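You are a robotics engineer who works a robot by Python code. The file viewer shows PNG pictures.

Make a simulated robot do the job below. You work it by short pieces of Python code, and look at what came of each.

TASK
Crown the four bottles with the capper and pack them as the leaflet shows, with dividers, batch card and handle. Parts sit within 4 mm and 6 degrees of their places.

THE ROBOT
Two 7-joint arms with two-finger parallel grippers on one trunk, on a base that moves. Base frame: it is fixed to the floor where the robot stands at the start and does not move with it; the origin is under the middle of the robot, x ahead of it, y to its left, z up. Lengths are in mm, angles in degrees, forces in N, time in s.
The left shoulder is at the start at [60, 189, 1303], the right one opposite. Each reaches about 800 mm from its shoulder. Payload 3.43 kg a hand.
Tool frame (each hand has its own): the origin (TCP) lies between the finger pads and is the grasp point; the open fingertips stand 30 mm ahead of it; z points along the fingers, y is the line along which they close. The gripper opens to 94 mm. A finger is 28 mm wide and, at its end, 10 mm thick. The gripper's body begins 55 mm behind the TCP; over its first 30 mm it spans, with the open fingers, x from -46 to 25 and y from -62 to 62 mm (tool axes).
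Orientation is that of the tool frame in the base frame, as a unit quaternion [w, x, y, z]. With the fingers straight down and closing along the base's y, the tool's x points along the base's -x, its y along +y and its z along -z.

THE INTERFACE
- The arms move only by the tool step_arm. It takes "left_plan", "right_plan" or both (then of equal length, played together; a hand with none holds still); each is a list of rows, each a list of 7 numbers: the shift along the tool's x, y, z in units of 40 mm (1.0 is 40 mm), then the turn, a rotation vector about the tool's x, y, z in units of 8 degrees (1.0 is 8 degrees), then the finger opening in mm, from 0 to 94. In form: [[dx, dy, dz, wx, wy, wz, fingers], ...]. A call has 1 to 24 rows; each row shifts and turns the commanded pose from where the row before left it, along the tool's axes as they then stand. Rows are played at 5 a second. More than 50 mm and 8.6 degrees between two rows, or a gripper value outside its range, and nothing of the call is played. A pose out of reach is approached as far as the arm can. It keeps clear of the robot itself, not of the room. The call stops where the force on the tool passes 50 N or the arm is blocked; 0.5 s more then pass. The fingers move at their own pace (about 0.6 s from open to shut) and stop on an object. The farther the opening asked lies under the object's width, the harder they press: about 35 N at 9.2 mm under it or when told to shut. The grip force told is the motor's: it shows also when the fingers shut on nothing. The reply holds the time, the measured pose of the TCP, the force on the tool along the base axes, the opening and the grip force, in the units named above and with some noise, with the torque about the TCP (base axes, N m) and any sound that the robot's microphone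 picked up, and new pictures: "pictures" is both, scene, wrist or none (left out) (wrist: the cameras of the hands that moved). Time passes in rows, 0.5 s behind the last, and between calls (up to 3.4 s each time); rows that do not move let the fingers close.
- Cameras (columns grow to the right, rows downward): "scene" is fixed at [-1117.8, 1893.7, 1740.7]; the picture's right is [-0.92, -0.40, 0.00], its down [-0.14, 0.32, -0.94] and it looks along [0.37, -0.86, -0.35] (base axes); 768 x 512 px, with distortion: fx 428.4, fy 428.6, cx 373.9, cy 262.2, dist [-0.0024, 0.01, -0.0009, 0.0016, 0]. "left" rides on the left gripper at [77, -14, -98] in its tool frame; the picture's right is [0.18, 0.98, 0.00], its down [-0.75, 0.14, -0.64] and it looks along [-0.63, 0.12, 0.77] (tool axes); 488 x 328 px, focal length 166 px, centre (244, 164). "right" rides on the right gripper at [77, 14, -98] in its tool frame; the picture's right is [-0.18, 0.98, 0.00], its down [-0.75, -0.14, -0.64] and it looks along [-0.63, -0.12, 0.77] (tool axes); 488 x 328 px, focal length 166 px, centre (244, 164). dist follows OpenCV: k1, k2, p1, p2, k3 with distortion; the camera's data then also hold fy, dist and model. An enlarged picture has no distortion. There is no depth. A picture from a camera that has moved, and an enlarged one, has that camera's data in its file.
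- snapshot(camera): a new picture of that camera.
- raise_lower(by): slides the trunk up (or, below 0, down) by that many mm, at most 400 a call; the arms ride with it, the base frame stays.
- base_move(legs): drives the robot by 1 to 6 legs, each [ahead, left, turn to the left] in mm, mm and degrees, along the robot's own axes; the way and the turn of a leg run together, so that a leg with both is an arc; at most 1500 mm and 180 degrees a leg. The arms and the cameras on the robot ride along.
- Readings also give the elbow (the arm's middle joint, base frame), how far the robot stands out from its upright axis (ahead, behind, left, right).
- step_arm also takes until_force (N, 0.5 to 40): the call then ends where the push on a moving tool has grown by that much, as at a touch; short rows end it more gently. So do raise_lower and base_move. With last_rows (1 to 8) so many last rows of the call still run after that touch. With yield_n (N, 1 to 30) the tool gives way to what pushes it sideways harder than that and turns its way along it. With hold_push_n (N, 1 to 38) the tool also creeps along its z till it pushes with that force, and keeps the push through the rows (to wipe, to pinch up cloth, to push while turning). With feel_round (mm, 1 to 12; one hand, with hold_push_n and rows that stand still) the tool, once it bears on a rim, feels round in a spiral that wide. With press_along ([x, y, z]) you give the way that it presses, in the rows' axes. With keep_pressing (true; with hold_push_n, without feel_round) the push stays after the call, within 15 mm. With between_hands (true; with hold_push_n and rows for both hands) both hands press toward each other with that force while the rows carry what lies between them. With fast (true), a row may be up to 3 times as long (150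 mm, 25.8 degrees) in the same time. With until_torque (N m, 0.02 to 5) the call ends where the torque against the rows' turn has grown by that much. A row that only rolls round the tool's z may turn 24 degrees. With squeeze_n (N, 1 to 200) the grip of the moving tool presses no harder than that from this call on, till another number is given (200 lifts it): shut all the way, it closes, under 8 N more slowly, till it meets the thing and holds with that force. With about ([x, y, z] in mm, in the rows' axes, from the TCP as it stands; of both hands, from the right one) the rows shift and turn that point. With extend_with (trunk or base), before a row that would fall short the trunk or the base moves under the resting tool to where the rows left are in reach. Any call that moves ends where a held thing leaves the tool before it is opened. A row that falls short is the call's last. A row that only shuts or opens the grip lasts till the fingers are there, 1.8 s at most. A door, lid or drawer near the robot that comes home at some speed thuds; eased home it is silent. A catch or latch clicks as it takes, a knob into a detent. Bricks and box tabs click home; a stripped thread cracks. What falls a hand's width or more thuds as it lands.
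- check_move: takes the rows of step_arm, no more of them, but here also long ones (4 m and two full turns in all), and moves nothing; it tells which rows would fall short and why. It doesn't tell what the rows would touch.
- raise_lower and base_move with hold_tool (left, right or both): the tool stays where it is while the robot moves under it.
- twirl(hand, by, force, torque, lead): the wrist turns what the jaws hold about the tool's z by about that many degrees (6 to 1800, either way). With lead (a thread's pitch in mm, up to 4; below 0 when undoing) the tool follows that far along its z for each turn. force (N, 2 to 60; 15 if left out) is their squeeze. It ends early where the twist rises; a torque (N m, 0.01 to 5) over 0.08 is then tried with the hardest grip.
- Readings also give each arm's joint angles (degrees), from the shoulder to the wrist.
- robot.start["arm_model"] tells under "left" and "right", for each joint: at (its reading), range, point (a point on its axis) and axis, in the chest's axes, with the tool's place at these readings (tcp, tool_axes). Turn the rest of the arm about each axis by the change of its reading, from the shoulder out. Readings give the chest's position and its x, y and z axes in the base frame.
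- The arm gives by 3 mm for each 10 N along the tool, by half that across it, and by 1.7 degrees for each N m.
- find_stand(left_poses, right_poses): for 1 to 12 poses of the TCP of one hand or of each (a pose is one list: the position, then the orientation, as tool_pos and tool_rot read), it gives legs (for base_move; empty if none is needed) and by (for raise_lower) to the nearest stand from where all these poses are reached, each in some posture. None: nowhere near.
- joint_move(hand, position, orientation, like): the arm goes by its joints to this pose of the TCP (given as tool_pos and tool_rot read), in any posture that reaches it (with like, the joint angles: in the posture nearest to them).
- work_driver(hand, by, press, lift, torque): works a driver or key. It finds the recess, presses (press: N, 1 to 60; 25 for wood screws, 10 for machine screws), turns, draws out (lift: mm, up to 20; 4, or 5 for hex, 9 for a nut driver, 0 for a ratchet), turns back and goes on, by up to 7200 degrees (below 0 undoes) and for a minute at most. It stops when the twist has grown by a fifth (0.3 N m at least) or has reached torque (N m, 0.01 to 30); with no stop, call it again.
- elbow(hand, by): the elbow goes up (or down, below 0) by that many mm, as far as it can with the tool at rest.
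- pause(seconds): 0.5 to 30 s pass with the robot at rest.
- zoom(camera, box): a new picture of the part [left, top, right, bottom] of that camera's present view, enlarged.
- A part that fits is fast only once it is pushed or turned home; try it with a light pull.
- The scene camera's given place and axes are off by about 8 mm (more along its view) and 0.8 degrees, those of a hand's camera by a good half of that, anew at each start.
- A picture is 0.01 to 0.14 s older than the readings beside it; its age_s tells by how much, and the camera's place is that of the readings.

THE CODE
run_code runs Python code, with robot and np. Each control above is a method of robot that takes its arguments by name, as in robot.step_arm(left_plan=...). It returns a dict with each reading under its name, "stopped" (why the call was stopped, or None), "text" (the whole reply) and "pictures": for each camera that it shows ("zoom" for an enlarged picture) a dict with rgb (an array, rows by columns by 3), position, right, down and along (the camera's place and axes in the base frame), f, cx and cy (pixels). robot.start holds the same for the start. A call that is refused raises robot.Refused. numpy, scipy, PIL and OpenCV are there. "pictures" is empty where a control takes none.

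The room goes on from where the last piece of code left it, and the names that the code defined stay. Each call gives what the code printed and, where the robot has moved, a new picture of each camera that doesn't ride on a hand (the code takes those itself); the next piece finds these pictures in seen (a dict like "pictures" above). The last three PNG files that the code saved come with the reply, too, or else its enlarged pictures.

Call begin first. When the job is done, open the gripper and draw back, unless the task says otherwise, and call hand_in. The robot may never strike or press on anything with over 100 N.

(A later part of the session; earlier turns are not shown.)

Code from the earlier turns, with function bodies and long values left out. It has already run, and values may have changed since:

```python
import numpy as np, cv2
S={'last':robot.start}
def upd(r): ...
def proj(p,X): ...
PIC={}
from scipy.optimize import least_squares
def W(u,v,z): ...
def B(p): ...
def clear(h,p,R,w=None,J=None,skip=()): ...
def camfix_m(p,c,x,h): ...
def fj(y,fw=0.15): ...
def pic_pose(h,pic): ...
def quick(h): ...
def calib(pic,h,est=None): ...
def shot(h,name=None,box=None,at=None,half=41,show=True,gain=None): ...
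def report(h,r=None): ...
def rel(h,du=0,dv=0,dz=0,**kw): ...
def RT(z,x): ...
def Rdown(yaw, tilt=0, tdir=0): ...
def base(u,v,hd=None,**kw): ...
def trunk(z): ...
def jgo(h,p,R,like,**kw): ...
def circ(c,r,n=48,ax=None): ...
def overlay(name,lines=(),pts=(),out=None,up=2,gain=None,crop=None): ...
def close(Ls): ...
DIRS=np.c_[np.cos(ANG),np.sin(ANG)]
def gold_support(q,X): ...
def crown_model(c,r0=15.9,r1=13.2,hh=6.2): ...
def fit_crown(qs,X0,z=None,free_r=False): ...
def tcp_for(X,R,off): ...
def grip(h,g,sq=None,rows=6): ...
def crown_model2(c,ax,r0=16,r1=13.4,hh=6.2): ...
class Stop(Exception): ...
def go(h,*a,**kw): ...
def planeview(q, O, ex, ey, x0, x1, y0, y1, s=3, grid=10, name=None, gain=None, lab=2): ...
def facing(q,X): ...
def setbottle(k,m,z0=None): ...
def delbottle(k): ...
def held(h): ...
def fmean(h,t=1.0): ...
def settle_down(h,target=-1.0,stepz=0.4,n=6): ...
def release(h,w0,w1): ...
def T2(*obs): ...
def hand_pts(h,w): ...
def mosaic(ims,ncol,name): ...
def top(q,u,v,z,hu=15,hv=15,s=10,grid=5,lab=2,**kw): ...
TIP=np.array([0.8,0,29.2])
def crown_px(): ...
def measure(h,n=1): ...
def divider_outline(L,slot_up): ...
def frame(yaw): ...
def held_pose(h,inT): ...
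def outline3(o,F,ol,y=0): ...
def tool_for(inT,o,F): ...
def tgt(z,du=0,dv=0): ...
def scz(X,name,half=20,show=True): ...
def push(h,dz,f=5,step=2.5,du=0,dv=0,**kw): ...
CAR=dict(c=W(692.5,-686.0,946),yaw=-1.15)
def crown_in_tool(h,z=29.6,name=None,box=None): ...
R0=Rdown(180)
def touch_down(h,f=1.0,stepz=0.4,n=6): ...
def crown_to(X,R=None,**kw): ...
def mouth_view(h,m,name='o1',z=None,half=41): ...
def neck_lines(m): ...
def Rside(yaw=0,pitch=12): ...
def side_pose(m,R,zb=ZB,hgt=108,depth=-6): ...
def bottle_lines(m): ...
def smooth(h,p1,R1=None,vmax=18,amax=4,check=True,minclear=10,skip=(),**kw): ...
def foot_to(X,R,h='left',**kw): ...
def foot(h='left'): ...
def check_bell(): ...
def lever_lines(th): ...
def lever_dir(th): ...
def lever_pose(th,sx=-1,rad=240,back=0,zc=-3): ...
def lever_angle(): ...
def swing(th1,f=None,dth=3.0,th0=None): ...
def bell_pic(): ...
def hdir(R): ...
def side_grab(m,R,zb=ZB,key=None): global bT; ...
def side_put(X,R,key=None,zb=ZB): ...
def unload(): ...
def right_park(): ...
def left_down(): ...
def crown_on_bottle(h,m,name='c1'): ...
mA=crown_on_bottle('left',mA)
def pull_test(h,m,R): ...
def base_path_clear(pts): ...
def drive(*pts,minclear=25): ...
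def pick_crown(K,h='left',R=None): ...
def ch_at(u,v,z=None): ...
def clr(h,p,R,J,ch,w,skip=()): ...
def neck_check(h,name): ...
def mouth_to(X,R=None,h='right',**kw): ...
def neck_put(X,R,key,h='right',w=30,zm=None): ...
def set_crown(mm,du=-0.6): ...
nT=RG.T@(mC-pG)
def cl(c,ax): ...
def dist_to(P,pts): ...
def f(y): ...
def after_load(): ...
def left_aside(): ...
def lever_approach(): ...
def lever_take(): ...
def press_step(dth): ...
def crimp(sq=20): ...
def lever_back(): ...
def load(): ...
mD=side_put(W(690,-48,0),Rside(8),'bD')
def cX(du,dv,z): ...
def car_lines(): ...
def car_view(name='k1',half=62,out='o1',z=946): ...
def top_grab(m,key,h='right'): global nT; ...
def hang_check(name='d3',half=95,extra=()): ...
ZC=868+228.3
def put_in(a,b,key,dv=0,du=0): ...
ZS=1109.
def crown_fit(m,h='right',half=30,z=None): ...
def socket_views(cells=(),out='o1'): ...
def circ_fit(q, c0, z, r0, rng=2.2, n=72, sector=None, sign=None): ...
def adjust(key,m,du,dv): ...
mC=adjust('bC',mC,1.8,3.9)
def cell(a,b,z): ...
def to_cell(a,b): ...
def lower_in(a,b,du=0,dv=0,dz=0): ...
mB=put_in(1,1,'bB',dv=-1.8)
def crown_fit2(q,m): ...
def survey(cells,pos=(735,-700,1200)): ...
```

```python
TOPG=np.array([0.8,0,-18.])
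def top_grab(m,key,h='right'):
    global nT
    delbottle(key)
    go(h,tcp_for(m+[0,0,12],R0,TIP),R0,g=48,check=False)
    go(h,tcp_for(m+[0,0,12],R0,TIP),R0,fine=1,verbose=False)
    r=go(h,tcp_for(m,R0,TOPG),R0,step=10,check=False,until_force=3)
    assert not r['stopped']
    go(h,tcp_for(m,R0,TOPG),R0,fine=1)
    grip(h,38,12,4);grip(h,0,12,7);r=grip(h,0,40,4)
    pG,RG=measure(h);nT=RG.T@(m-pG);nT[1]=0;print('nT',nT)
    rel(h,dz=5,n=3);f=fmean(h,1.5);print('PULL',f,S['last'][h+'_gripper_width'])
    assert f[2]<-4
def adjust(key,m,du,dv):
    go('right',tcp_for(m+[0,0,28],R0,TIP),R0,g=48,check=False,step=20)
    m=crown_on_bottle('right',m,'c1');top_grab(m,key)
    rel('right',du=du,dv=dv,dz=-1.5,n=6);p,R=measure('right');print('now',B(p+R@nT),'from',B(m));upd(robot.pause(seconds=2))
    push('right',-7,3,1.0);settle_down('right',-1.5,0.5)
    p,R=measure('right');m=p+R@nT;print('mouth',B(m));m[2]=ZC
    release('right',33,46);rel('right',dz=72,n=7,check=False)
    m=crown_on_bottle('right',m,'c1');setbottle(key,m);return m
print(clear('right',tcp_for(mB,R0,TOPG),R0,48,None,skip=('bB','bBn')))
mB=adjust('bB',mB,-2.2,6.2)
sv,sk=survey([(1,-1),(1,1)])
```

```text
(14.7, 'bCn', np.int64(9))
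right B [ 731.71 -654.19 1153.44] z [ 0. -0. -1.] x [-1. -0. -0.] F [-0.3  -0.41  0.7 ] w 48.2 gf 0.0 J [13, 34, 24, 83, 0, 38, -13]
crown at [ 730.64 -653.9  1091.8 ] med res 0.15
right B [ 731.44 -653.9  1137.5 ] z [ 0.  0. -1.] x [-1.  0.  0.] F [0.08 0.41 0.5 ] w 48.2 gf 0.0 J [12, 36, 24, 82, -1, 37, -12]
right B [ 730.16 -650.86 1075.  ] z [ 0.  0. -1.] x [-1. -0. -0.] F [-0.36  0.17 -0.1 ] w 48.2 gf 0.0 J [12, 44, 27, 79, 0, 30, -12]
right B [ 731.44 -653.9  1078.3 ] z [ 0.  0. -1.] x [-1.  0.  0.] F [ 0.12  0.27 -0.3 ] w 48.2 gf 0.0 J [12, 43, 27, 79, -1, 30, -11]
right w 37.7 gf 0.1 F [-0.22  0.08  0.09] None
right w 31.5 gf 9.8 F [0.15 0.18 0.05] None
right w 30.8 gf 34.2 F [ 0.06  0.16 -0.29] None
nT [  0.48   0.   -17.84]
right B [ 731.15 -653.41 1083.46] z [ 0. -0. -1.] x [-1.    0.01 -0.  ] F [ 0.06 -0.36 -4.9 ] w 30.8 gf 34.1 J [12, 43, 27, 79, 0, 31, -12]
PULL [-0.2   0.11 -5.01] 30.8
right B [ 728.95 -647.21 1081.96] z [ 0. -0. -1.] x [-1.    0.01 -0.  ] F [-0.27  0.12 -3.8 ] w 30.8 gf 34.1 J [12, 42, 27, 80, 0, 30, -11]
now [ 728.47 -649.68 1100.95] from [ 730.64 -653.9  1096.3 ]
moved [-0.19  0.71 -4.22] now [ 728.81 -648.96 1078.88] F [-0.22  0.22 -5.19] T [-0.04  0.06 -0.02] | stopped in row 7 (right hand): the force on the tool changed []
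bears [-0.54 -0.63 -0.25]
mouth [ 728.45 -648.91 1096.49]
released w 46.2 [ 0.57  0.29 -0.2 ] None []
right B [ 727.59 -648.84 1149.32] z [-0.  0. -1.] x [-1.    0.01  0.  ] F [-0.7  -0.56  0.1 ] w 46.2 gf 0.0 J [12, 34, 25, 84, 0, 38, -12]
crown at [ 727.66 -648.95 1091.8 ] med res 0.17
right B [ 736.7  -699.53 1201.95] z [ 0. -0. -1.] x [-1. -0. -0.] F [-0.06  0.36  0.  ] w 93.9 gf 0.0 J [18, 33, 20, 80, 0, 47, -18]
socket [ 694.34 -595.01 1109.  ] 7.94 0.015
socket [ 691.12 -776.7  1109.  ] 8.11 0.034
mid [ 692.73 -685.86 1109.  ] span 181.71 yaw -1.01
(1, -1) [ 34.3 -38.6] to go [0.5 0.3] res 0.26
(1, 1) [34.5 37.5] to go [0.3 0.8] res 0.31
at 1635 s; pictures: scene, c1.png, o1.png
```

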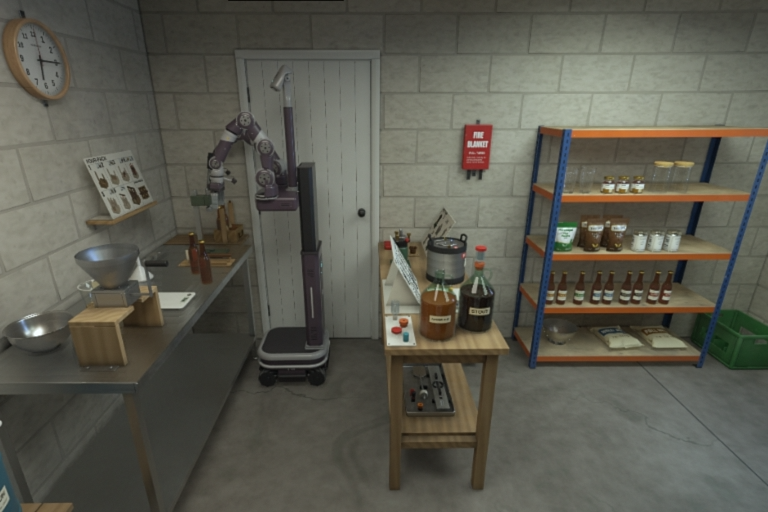

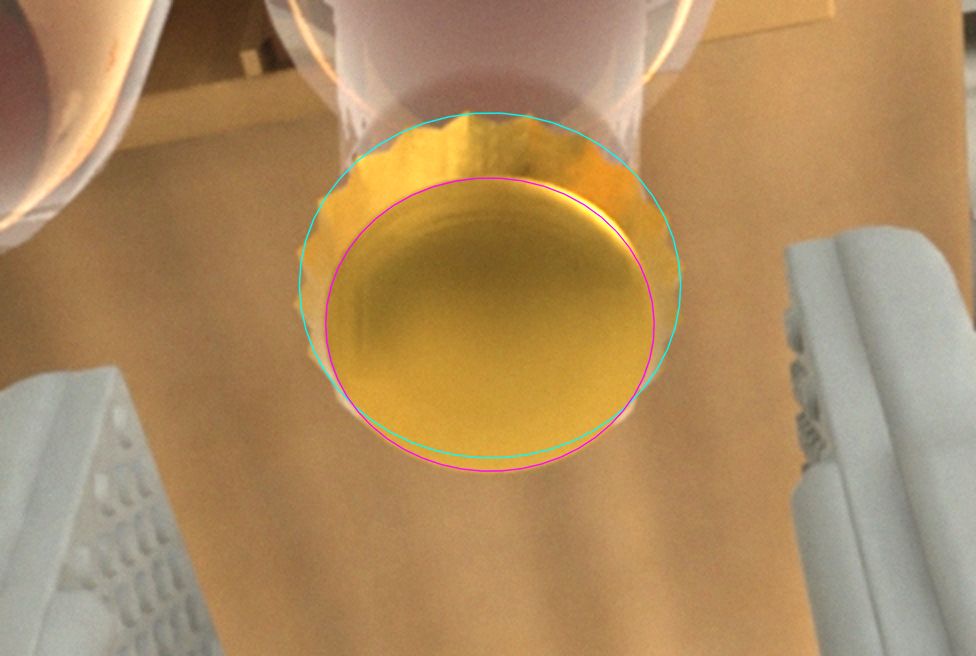

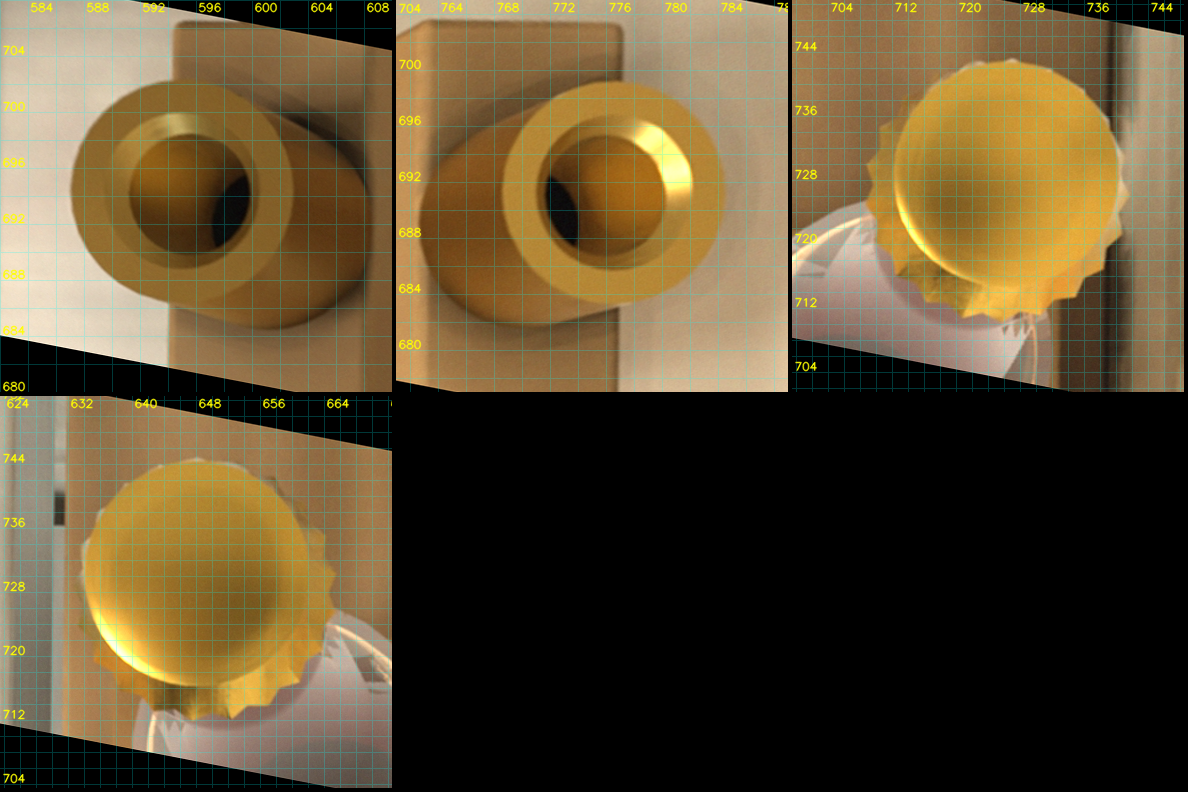

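```python
go('right',W(600,-620,1200),R0,g=54)
go('right',W(545,-580,1200),R0)
drive((232,-370),(232,60))
for h in ('left','right'): quick(h);report(h)
go('right',tcp_for(mD+[0,0,28],R0,TIP),R0,g=54)
c=crown_on_bottle('right',mD,'c1');print(B(c)-B(mD))
```

```text
right B [ 598.42 -618.67 1194.38] z [ 0. -0. -1.] x [-1. -0. -0.] F [-0.03 -0.31  0.  ] w 53.9 gf 0.1 J [11, 6, 32, 113, 0, 28, -11]
right B [ 542.68 -579.73 1203.3 ] z [ 0. -0. -1.] x [-1.  0. -0.] F [0.04 0.09 1.  ] w 53.9 gf 0.1 J [5, -4, 34, 126, 0, 24, -5]
base path (np.float64(47.4), 'right', 'lever2', np.int64(82))
base [ 235.82 -367.74    0.  ] 24.9 None
base [235.41  54.88   0.  ] 24.6 None
left B [ 546.13  288.34 1240.83] z [ 0.06  0.   -1.  ] x [-1.    0.   -0.06] F [-0.13 -0.05 -0.6 ] w 94.0 gf 0.1 J [11, -6, 27, 128, 2, 28, -12]
right B [ 534.68 -156.23 1204.3 ] z [ 0.  0. -1.] x [-1.    0.01 -0.  ] F [0.75 0.2  0.1 ] w 53.9 gf 0.0 J [5, -4, 34, 126, 0, 24, -5]
right B [ 692.53  -45.42 1141.88] z [-0.01 -0.01 -1.  ] x [-1.   -0.    0.01] F [-0.61  0.83 -0.3 ] w 53.9 gf 0.1 J [-12, 30, 28, 89, 0, 33, 12]
crown at [ 691.04  -48.29 1083.8 ] med res 0.11
[ 0.89 -1.05  0.  ]
at 1644 s; pictures: scene, c1.png
```

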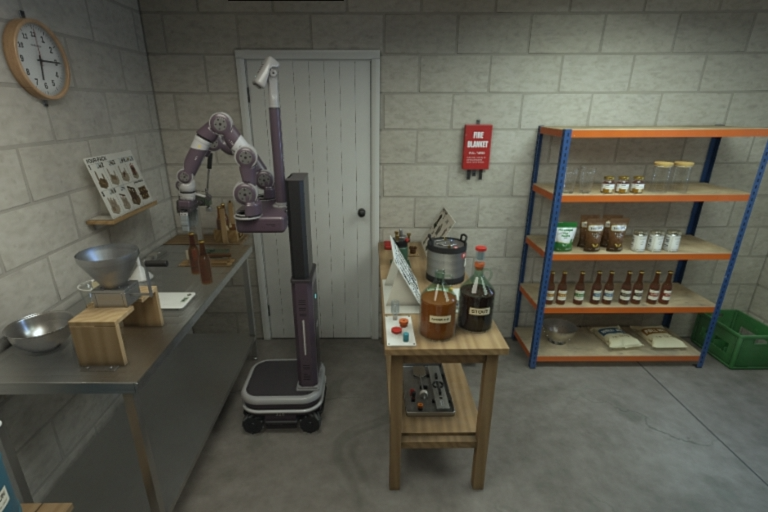

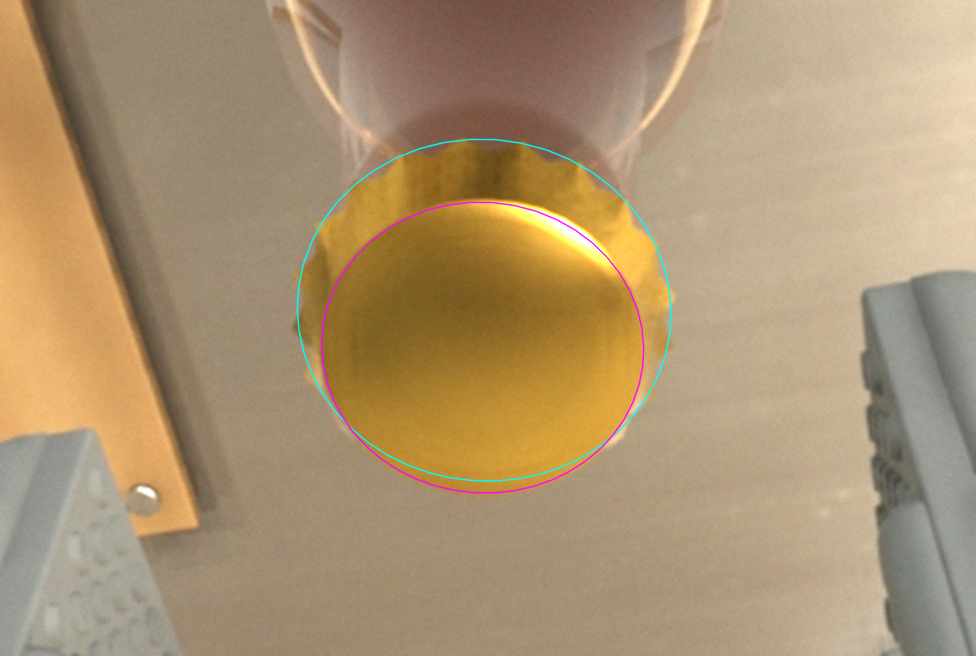

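```python
mD=c;pull_test('right',mD,R0)
mD=crown_on_bottle('right',mD,'c1');top_grab(mD,'bD');hang_check()
```

```text
right B [ 691.97  -47.66 1110.35] z [ 0.  0. -1.] x [-1.  0. -0.] F [-0.05  0.13 -0.6 ] w 53.9 gf 0.0 J [-12, 33, 30, 88, 0, 29, 12]
right B [ 691.84  -48.29 1110.5 ] z [ 0.  0. -1.] x [-1.  0.  0.] F [ 0.11 -0.49 -0.6 ] w 53.9 gf 0.2 J [-12, 33, 30, 88, -1, 29, 12]
right w 39.3 gf 0.1 F [-0.1  -0.14  0.  ] None
right w 33.7 gf 10.3 F [-0.57 -0.31  1.75] None
right B [ 691.84  -48.29 1114.  ] z [ 0.  0. -1.] x [-1.  0.  0.] F [-0.57  0.92 -4.9 ] w 33.7 gf 10.0 J [-12, 33, 30, 88, 0, 29, 12]
PULL [ 0.04 -0.32 -5.3 ] 33.7
moved [ 0.56  0.31 -2.22] now [ 692.4   -47.98 1111.78] F [-0.39 -0.1  -0.16] T [-0.04  0.01  0.01] | stopped in row 6 (right hand): the force on the tool changed []
bears [-0.28 -0.25 -0.06]
released w 50.2 [ 0.68 -0.2  -0.8 ] None []
right B [ 691.94  -48.14 1156.09] z [ 0. -0. -1.] x [-1. -0. -0.] F [0.13 0.05 0.6 ] w 50.2 gf 0.0 J [-12, 27, 28, 90, 0, 34, 12]
crown at [ 691.84  -48.75 1083.8 ] med res 0.14
right B [ 692.64  -48.75 1129.5 ] z [ 0.  0. -1.] x [-1.  0.  0.] F [ 0.21 -0.98  0.5 ] w 50.7 gf 0.0 J [-12, 31, 29, 88, 0, 31, 12]
right B [ 692.42  -50.57 1069.58] z [ 0.   -0.01 -1.  ] x [-1.  0. -0.] F [-1.3   0.04 -0.5 ] w 49.0 gf 0.1 J [-12, 39, 32, 85, -1, 24, 12]
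right B [ 692.64  -48.75 1070.3 ] z [ 0.  0. -1.] x [-1.  0.  0.] F [-0.22 -0.23 -0.7 ] w 49.3 gf 0.1 J [-12, 39, 32, 85, 0, 25, 12]
right w 38.9 gf 0.2 F [-0.28 -0.18 -0.17] None
right w 33.5 gf 10.0 F [-0.15  0.09  0.09] None
right w 32.9 gf 34.0 F [-0.35 -0.38 -0.07] None
nT [  0.86   0.   -18.14]
right B [ 692.65  -48.48 1075.16] z [-0. -0. -1.] x [-1. -0.  0.] F [ 0.19 -0.31 -5.1 ] w 32.9 gf 33.7 J [-12, 38, 32, 85, 0, 25, 12]
PULL [-0.11 -0.18 -5.03] 32.9
at 1678 s; pictures: scene, c1.png, d3.png
```

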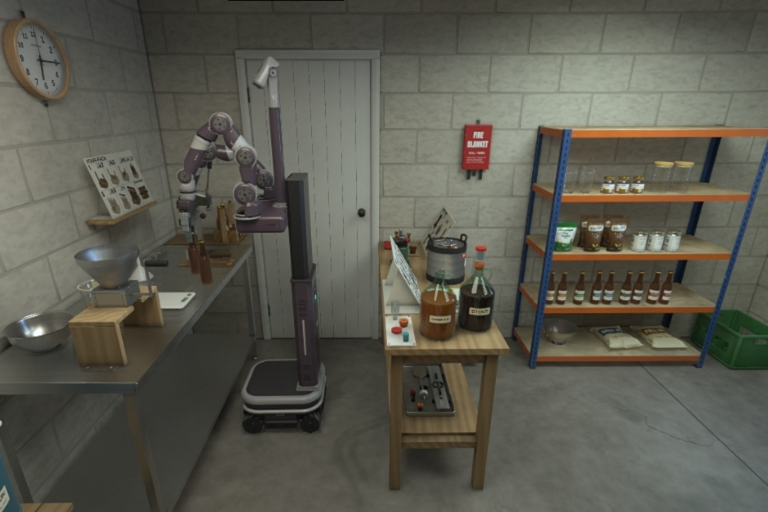

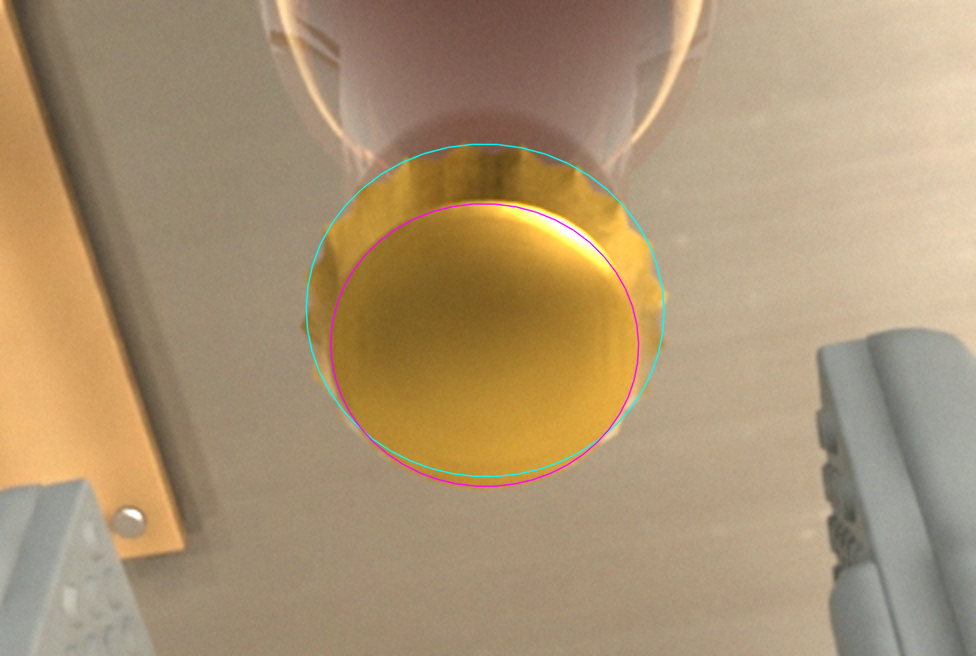

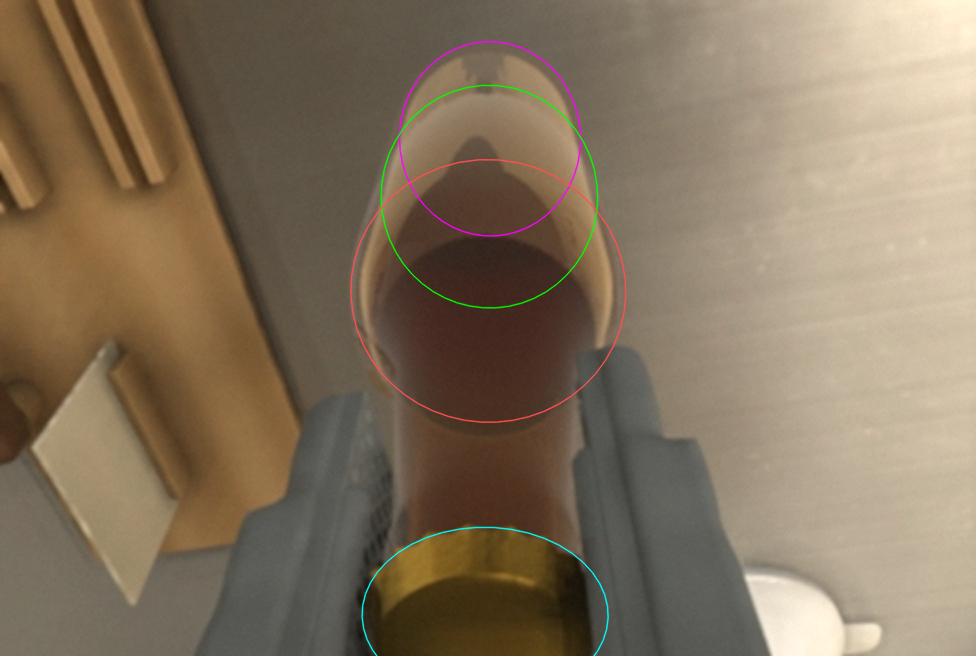

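```python
mouth_to(W(670,-55,1130),R0)
mouth_to(W(556,-90,1172),R0)
drive((234,-370))
for h in ('left','right'): quick(h);report(h)
print(fmean('right'))
mouth_to(W(575,-560,1208),R0)
m=to_cell(-1,-1);print(B(m),B(cell(-1,-1,1198)))
```

```text
right B [ 670.89  -53.97 1112.95] z [ 0. -0. -1.] x [-1.  0. -0.] F [-0.39 -0.37 -5.  ] w 32.9 gf 33.5 J [-12, 29, 32, 93, 0, 26, 12]
right B [ 556.14  -90.63 1153.98] z [ 0. -0. -1.] x [-1.  0. -0.] F [-0.02  0.67 -5.8 ] w 32.9 gf 34.2 J [-9, 6, 39, 118, 0, 16, 10]
base path (np.float64(28.3), 'right', 'lever2', np.int64(82))
base [ 231.11 -370.1     0.  ] 23.8 None
left B [ 544.24 -137.96 1240.7 ] z [ 0.06 -0.   -1.  ] x [-1.    0.01 -0.06] F [0.93 0.35 0.3 ] w 94.0 gf 0.0 J [11, -6, 27, 128, 2, 28, -12]
right B [ 551.43 -520.39 1153.36] z [ 0. -0. -1.] x [-1.    0.01 -0.  ] F [ 0.25 -0.89 -5.8 ] w 32.9 gf 34.1 J [-9, 6, 39, 118, 0, 16, 10]
[ 0.24  0.07 -4.95]
right B [ 575.1  -559.77 1190.68] z [-0. -0. -1.] x [-1.  0.  0.] F [ 0.3  -1.02 -5.2 ] w 32.9 gf 33.9 J [-1, 4, 34, 116, 0, 26, 0]
right B [ 582.78 -722.08 1189.21] z [ 0. -0. -1.] x [-1.  0. -0.] F [-0.45 -0.02 -4.8 ] w 32.9 gf 33.9 J [28, 12, 31, 106, 0, 30, -29]
right B [ 659.63 -721.97 1187.2 ] z [-0.  0. -1.] x [-1.   -0.01  0.  ] F [ 0.51  0.87 -5.2 ] w 32.9 gf 34.2 J [23, 24, 26, 92, 0, 38, -24]
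right B [ 657.66 -723.06 1179.86] z [ 0.  0. -1.] x [-1.  0.  0.] F [-0.14  0.17 -5.3 ] w 32.9 gf 34.0 J [23, 25, 26, 92, 0, 37, -24]
[ 656.49 -723.39 1197.16] [ 656.8  -723.06 1198.  ]
at 1710 s; pictures: scene, d3.png
```

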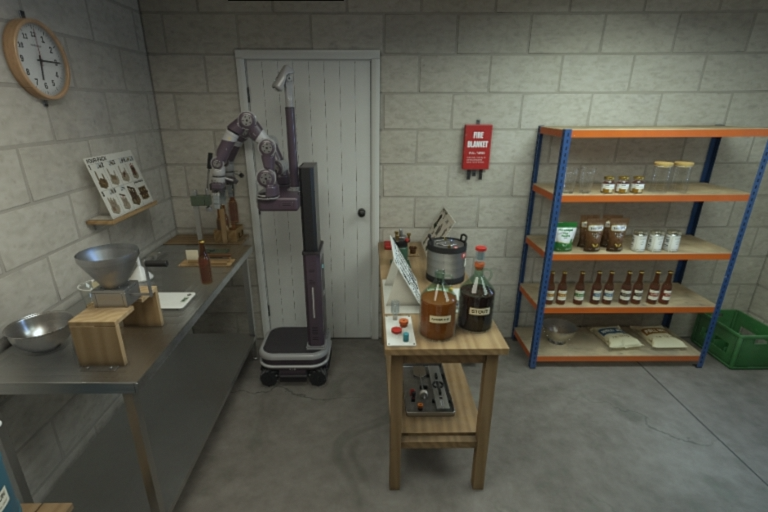

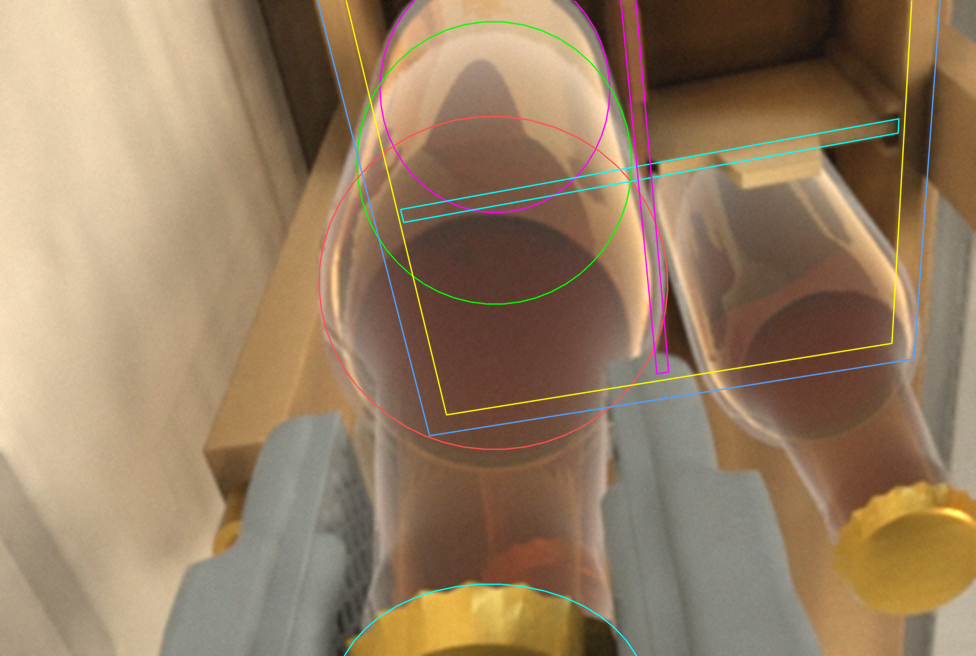

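```python
def foot_check(name='d4',half=50):
    p,R=measure('right');m=p+R@nT;shot('right',name,at=m+[0,0,-228],half=half,show=False)
    overlay(name,bottle_lines(m)[:2]+car_lines());return m
foot_check()
```

```text
at 1711 s; pictures: scene, d4.png
```

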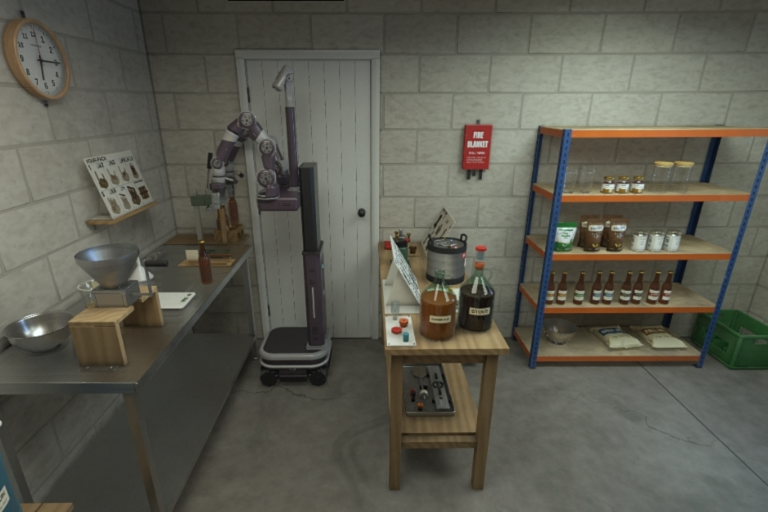

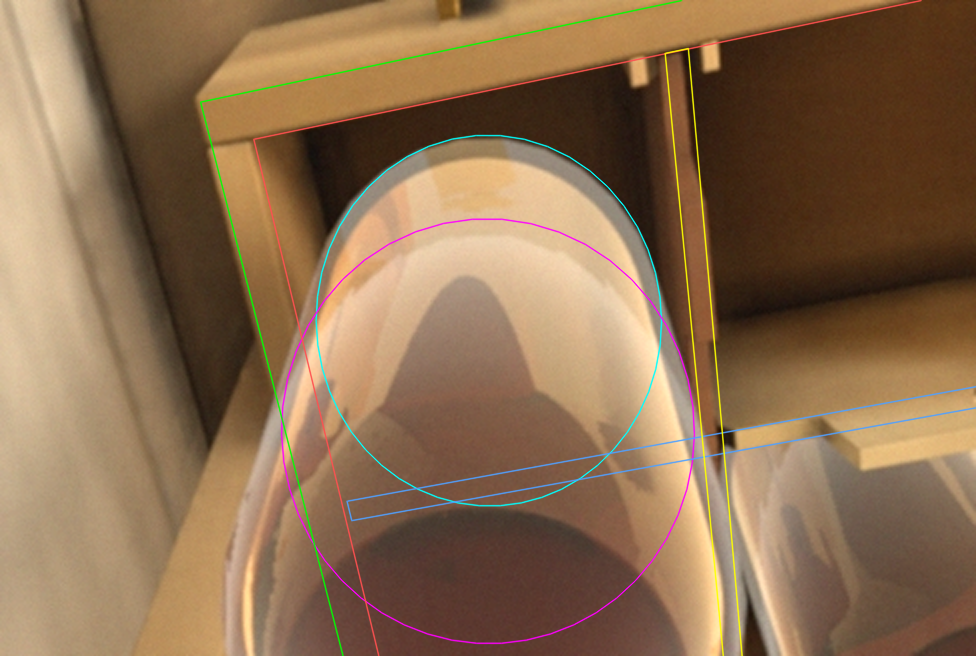

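```python
def put_in(a,b,key,dv=0,du=0):
    if dv or du: rel('right',du=du,dv=dv,n=2)
    push('right',-11,3,1.5);settle_down('right',-1.5,0.5)
    p,R=measure('right');m=p+R@nT;print('mouth',B(m))
    release('right',33,46)
    rel('right',dz=72,n=7,check=False)
    c=crown_on_bottle('right',cell(a,b,ZC),'c1');setbottle(key,c)
    F=frame(CAR['yaw']);print('in carrier frame',(F.T@(c-CAR['c']))[:2]);return c
lower_in(-1,-1,0.3,-0.3,0)
mD=put_in(-1,-1,'bD')
sv,sk=survey([(1,-1),(1,1),(-1,-1)],pos=(715,-700,1200))
```

```text
right B [ 657.96 -723.36 1179.86] z [ 0.  0. -1.] x [-1.  0.  0.] F [-0.55 -0.96 -5.  ] w 32.9 gf 34.3 J [23, 25, 26, 92, 0, 37, -24]
right B [ 657.17 -725.5  1141.53] z [-0.  0. -1.] x [-1.  0.  0.] F [ 0.27 -0.12 -5.1 ] w 32.9 gf 34.2 J [24, 29, 28, 90, 0, 32, -24]
right B [ 658.16 -720.75 1093.93] z [-0.  0. -1.] x [-1.   -0.01  0.  ] F [-1.03 -0.08 -4.8 ] w 32.9 gf 34.1 J [23, 35, 31, 88, 0, 27, -24]
right B [ 657.96 -723.36 1084.16] z [ 0.  0. -1.] x [-1.  0.  0.] F [ 0.56 -0.7  -5.5 ] w 32.9 gf 34.0 J [24, 36, 31, 87, 1, 25, -25]
[ 0.02 -0.29 -5.19]
moved [ 1.95  0.32 -5.4 ] now [ 659.01 -723.52 1078.66] F [ 0.03  0.25 -5.11] T [-0.01  0.   -0.01] | stopped in row 7 (right hand): the force on the tool changed []
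bears [ 0.66  0.2  -0.27]
mouth [ 656.58 -723.09 1095.65]
released w 46.6 [ 0.23 -0.22  0.9 ] None []
right B [ 659.12 -723.5  1149.11] z [ 0.01  0.   -1.  ] x [-1.    0.   -0.01] F [-0.22 -0.23 -0.3 ] w 46.6 gf 0.1 J [23, 28, 28, 90, 1, 33, -24]
crown at [ 657.12 -722.51 1091.8 ] med res 0.11
in carrier frame [-34.49 -37.75]
right B [ 716.72 -698.26 1198.85] z [-0.   -0.01 -1.  ] x [-1. -0.  0.] F [ 1.01 -0.68  0.3 ] w 93.5 gf 0.0 J [17, 31, 21, 82, 0, 46, -18]
socket [ 694.85 -595.36 1109.  ] 7.92 0.022
socket [ 691.92 -776.31 1109.  ] 7.96 0.0
mid [ 693.39 -685.84 1109.  ] span 180.97 yaw -0.93
(1, -1) [ 34.2 -38.6] to go [0.6 0.3] res 0.21
(1, 1) [34.4 37.2] to go [0.4 1.1] res 0.18
(-1, -1) [-33.  -36.4] to go [-1.8 -1.9] res 0.93
at 1732 s; pictures: scene, d3.png, c1.png, o1.png
```

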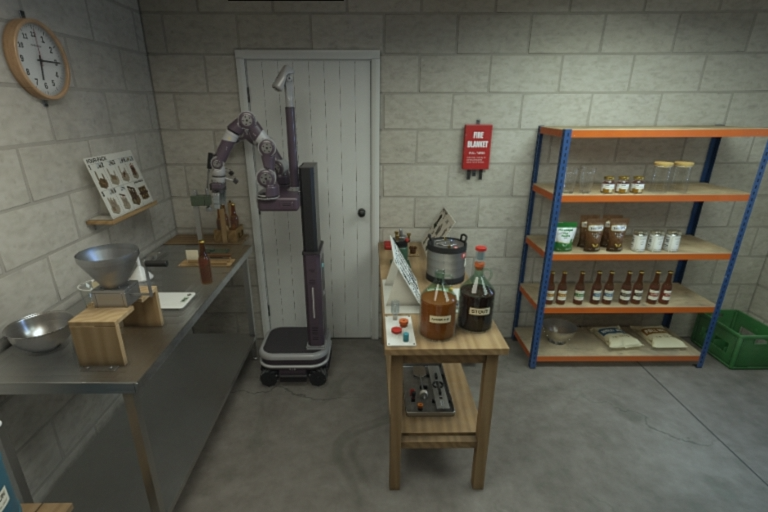

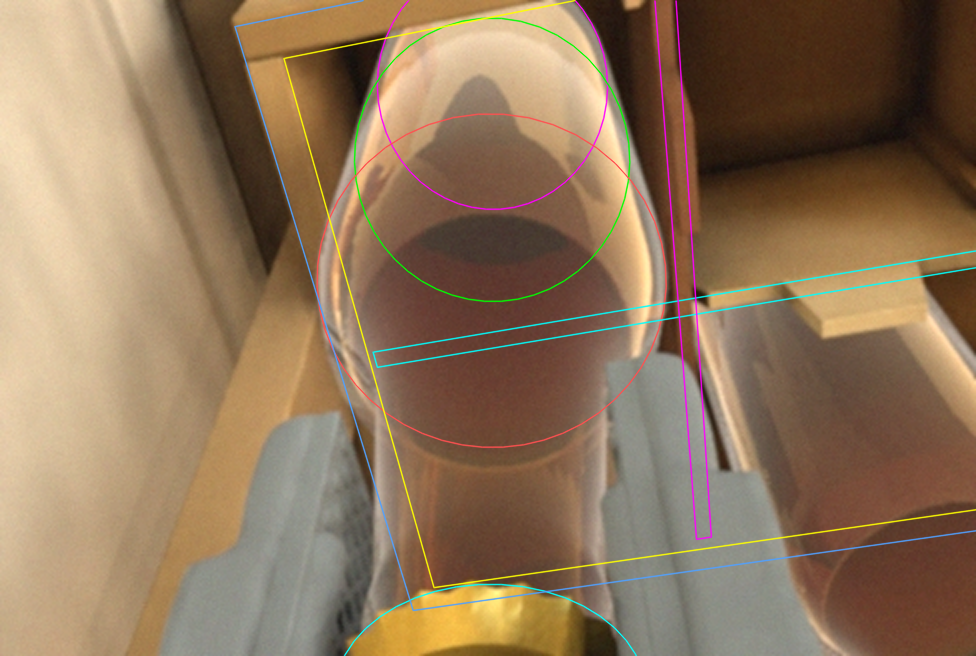

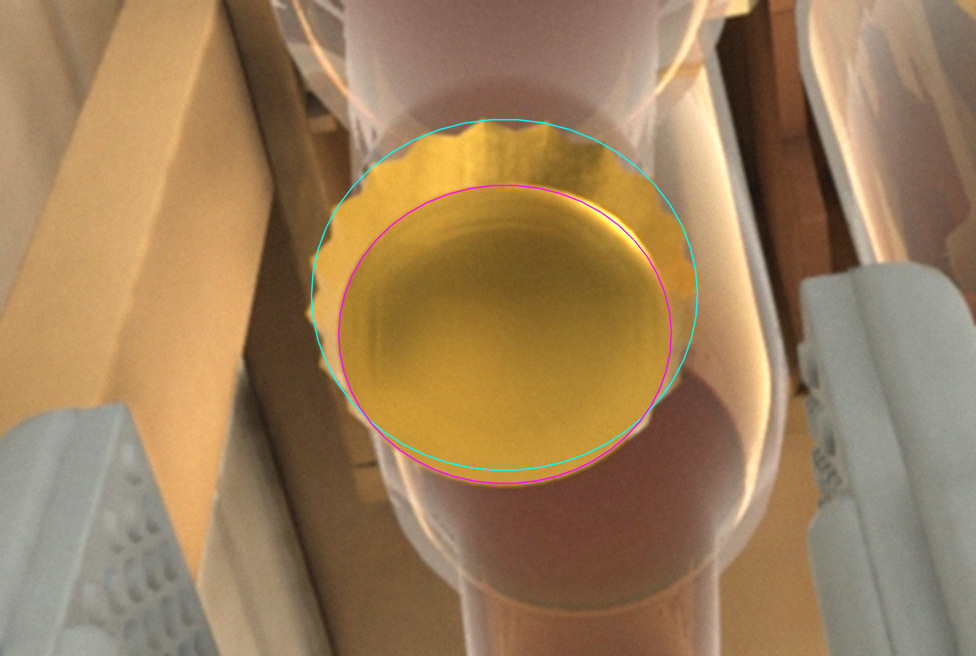

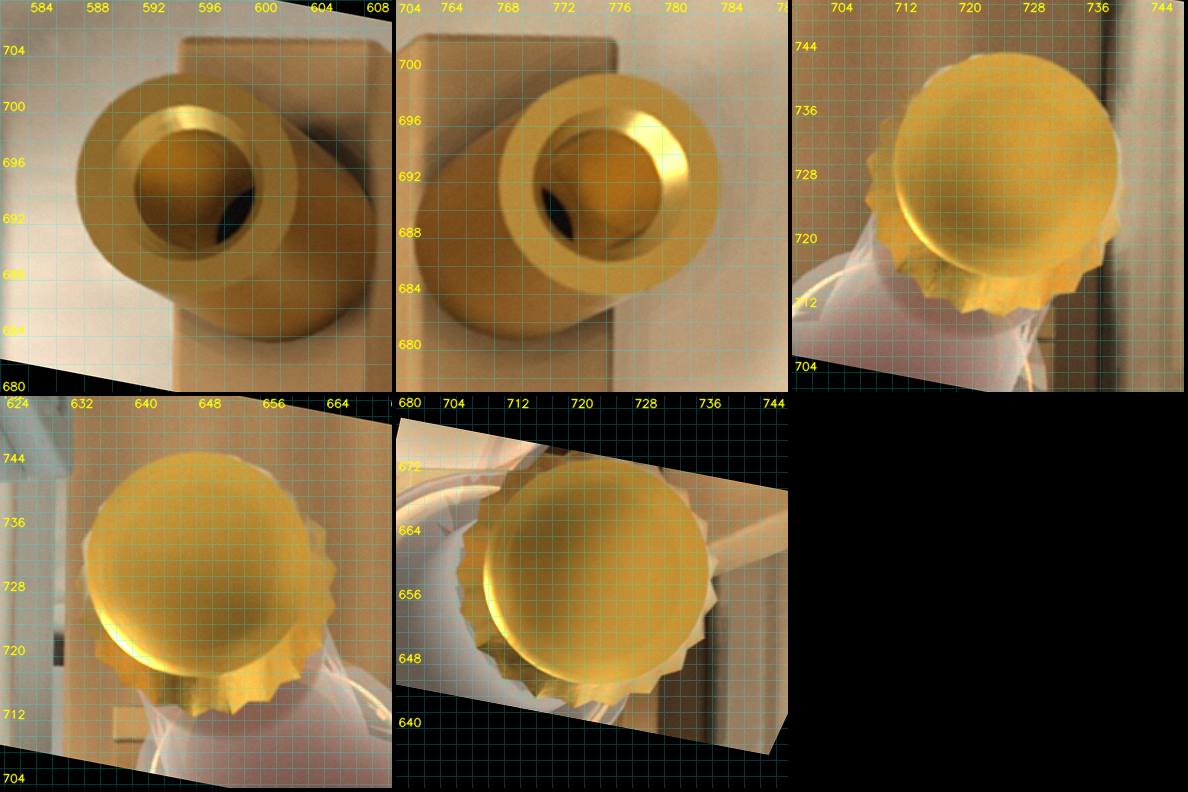

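```python
go('right',W(600,-620,1200),R0,g=54)
go('right',W(545,-580,1200),R0)
drive((232,-370),(232,190))
for h in ('left','right'): quick(h);report(h)
go('right',tcp_for(mA+[0,0,28],R0,TIP),R0,g=54)
c=crown_on_bottle('right',mA,'c1');print(B(c)-B(mA));assert np.linalg.norm(c-mA)<6
mA=c;top_grab(mA,'bA');hang_check()
```

```text
right B [ 599.74 -620.45 1199.53] z [-0.  0. -1.] x [-1. -0.  0.] F [-0.4  -0.15 -0.6 ] w 53.6 gf 0.0 J [10, 8, 32, 110, 0, 31, -11]
right B [ 544.07 -580.73 1201.76] z [-0. -0. -1.] x [-1.    0.01  0.  ] F [ 0.54 -0.03 -0.5 ] w 53.6 gf 0.0 J [4, -2, 34, 122, 0, 26, -4]
base path (np.float64(38.4), 'right', 'lever2', np.int64(82))
base [ 229.5  -370.02    0.  ] 24.5 None
base [229.95 198.6    0.  ] 25.0 None
left B [ 536.55  434.14 1241.59] z [ 0.06 -0.   -1.  ] x [-1.   -0.01 -0.06] F [ 0.64 -0.51 -0.7 ] w 94.0 gf 0.0 J [11, -6, 27, 128, 2, 28, -12]
right B [ 546.35   -7.37 1200.87] z [-0.  0. -1.] x [-1.   -0.02  0.  ] F [ 0.98 -0.01 -0.1 ] w 53.6 gf 0.1 J [4, -2, 34, 122, 0, 26, -4]
right B [ 585.55   92.52 1147.18] z [-0. -0. -1.] x [-1.  0.  0.] F [0.48 0.33 0.3 ] w 53.6 gf 0.0 J [-15, 13, 37, 110, 0, 21, 16]
crown at [ 585.68   92.41 1083.8 ] med res 0.13
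[ 1.86 -0.28  0.  ]
right B [ 586.48   92.41 1129.5 ] z [ 0.  0. -1.] x [-1.  0.  0.] F [ 0.31  0.19 -0.5 ] w 47.7 gf 0.1 J [-15, 16, 38, 108, 0, 18, 16]
right B [ 585.81   90.54 1067.9 ] z [-0. -0. -1.] x [-1. -0.  0.] F [-0.22 -0.23  0.9 ] w 47.7 gf 0.1 J [-15, 25, 43, 102, 0, 10, 15]
right B [ 586.48   92.41 1070.3 ] z [ 0.  0. -1.] x [-1.  0.  0.] F [ 0.06 -0.36  0.  ] w 47.7 gf 0.0 J [-15, 24, 43, 103, 2, 9, 14]
right w 37.9 gf 0.1 F [ 0.05 -0.02  0.14] None
right w 33.5 gf 9.6 F [-0.25  0.24 -0.02] None
right w 32.9 gf 33.4 F [-0.33 -0.03  0.05] None
nT [  1.15   0.   -19.25]
right B [ 586.84   90.95 1074.05] z [ 0.  0. -1.] x [-1.  0. -0.] F [ 0.53  0.2  -5.9 ] w 32.9 gf 33.4 J [-15, 24, 43, 103, 1, 10, 15]
PULL [ 0.1   0.02 -5.14] 32.9
at 1756 s; pictures: scene, c1.png, d3.png
```

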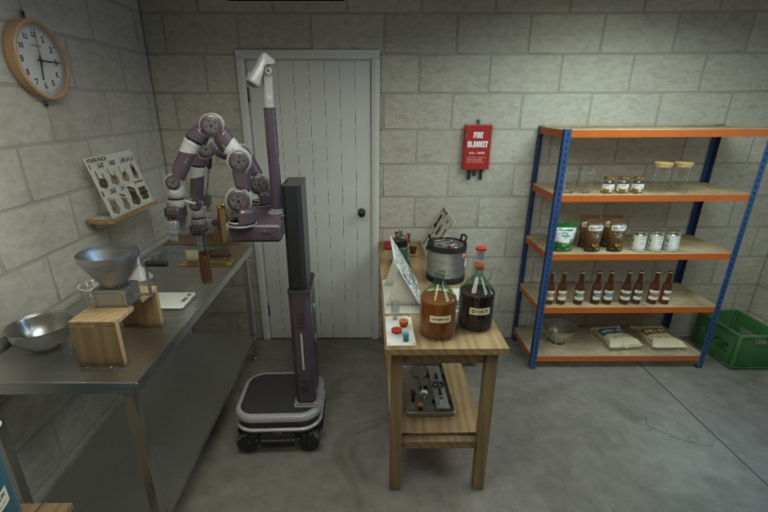

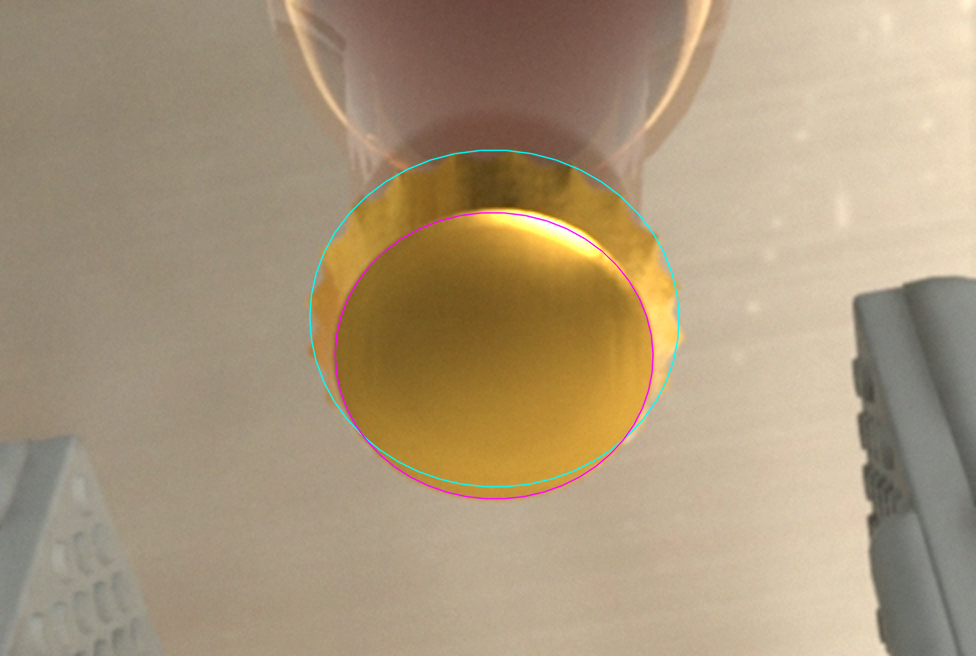

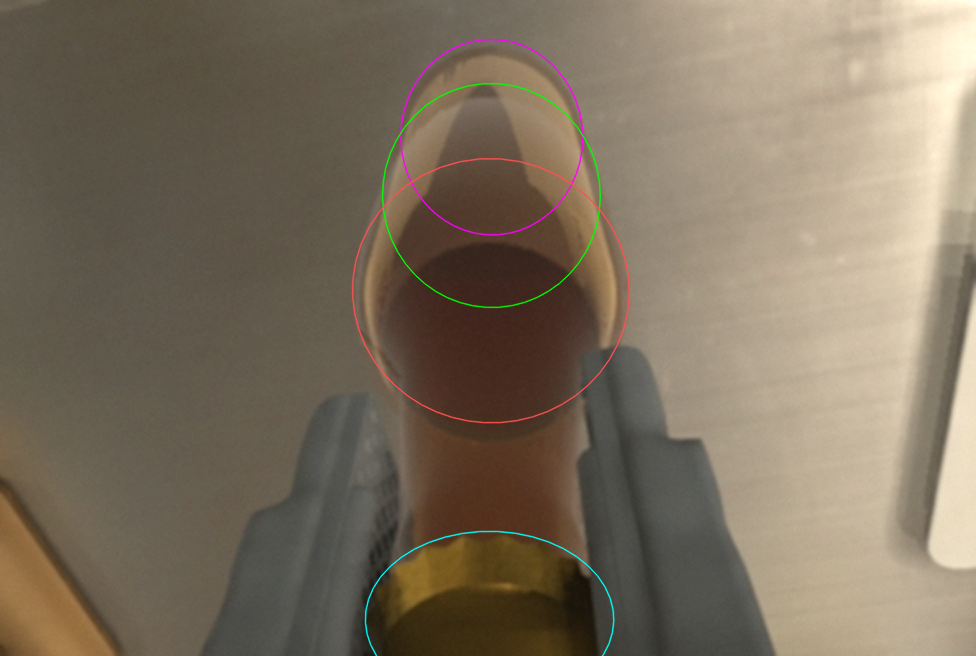

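```python
mouth_to(W(552,40,1172),R0)
drive((232,-370))
for h in ('left','right'): quick(h);report(h)
print(fmean('right'))
mouth_to(W(570,-560,1208),R0)
m=to_cell(-1,1);print(B(m),B(cell(-1,1,1198)));foot_check()
```

```text
right B [ 552.29   39.47 1153.57] z [-0.  0. -1.] x [-1.  0.  0.] F [-0.34 -0.5  -4.6 ] w 32.9 gf 33.5 J [-6, 6, 39, 118, 1, 16, 6]
base path (np.float64(30.7), 'right', 'lever2', np.int64(82))
base [ 237.84 -365.26    0.  ] 25.6 None
left B [ 541.23 -123.31 1240.73] z [ 0.07  0.   -1.  ] x [-1.   -0.02 -0.07] F [ 0.19  0.9  -0.5 ] w 94.0 gf 0.0 J [11, -6, 27, 128, 2, 28, -12]
right B [ 560.51 -519.32 1153.  ] z [-0.  0. -1.] x [-1. -0.  0.] F [ 0.34 -0.7  -5.5 ] w 32.9 gf 32.9 J [-6, 6, 39, 118, 1, 16, 6]
[ 0.13 -0.03 -5.1 ]
right B [ 570.96 -560.33 1189.39] z [-0.  0. -1.] x [-1.   -0.01  0.  ] F [-0.42 -0.91 -5.7 ] w 32.9 gf 33.4 J [3, 2, 35, 119, 0, 24, -3]
right B [ 582.87 -642.72 1188.98] z [-0. -0. -1.] x [-1.  0.  0.] F [-0.54  0.03 -4.4 ] w 32.9 gf 33.2 J [19, 6, 33, 114, 0, 27, -17]
right B [ 658.04 -648.66 1186.56] z [ 0. -0. -1.] x [-1.  0. -0.] F [ 0.37 -0.39 -5.4 ] w 32.9 gf 32.8 J [16, 18, 29, 99, 0, 34, -15]
right B [ 659.36 -646.47 1178.75] z [ 0.  0. -1.] x [-1.  0.  0.] F [ 0.92  0.57 -6.4 ] w 32.8 gf 33.1 J [16, 20, 29, 98, 0, 34, -14]
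[ 658.77 -647.81 1198.68] [ 658.21 -646.47 1198.  ]
at 1788 s; pictures: scene, d3.png, d4.png
```

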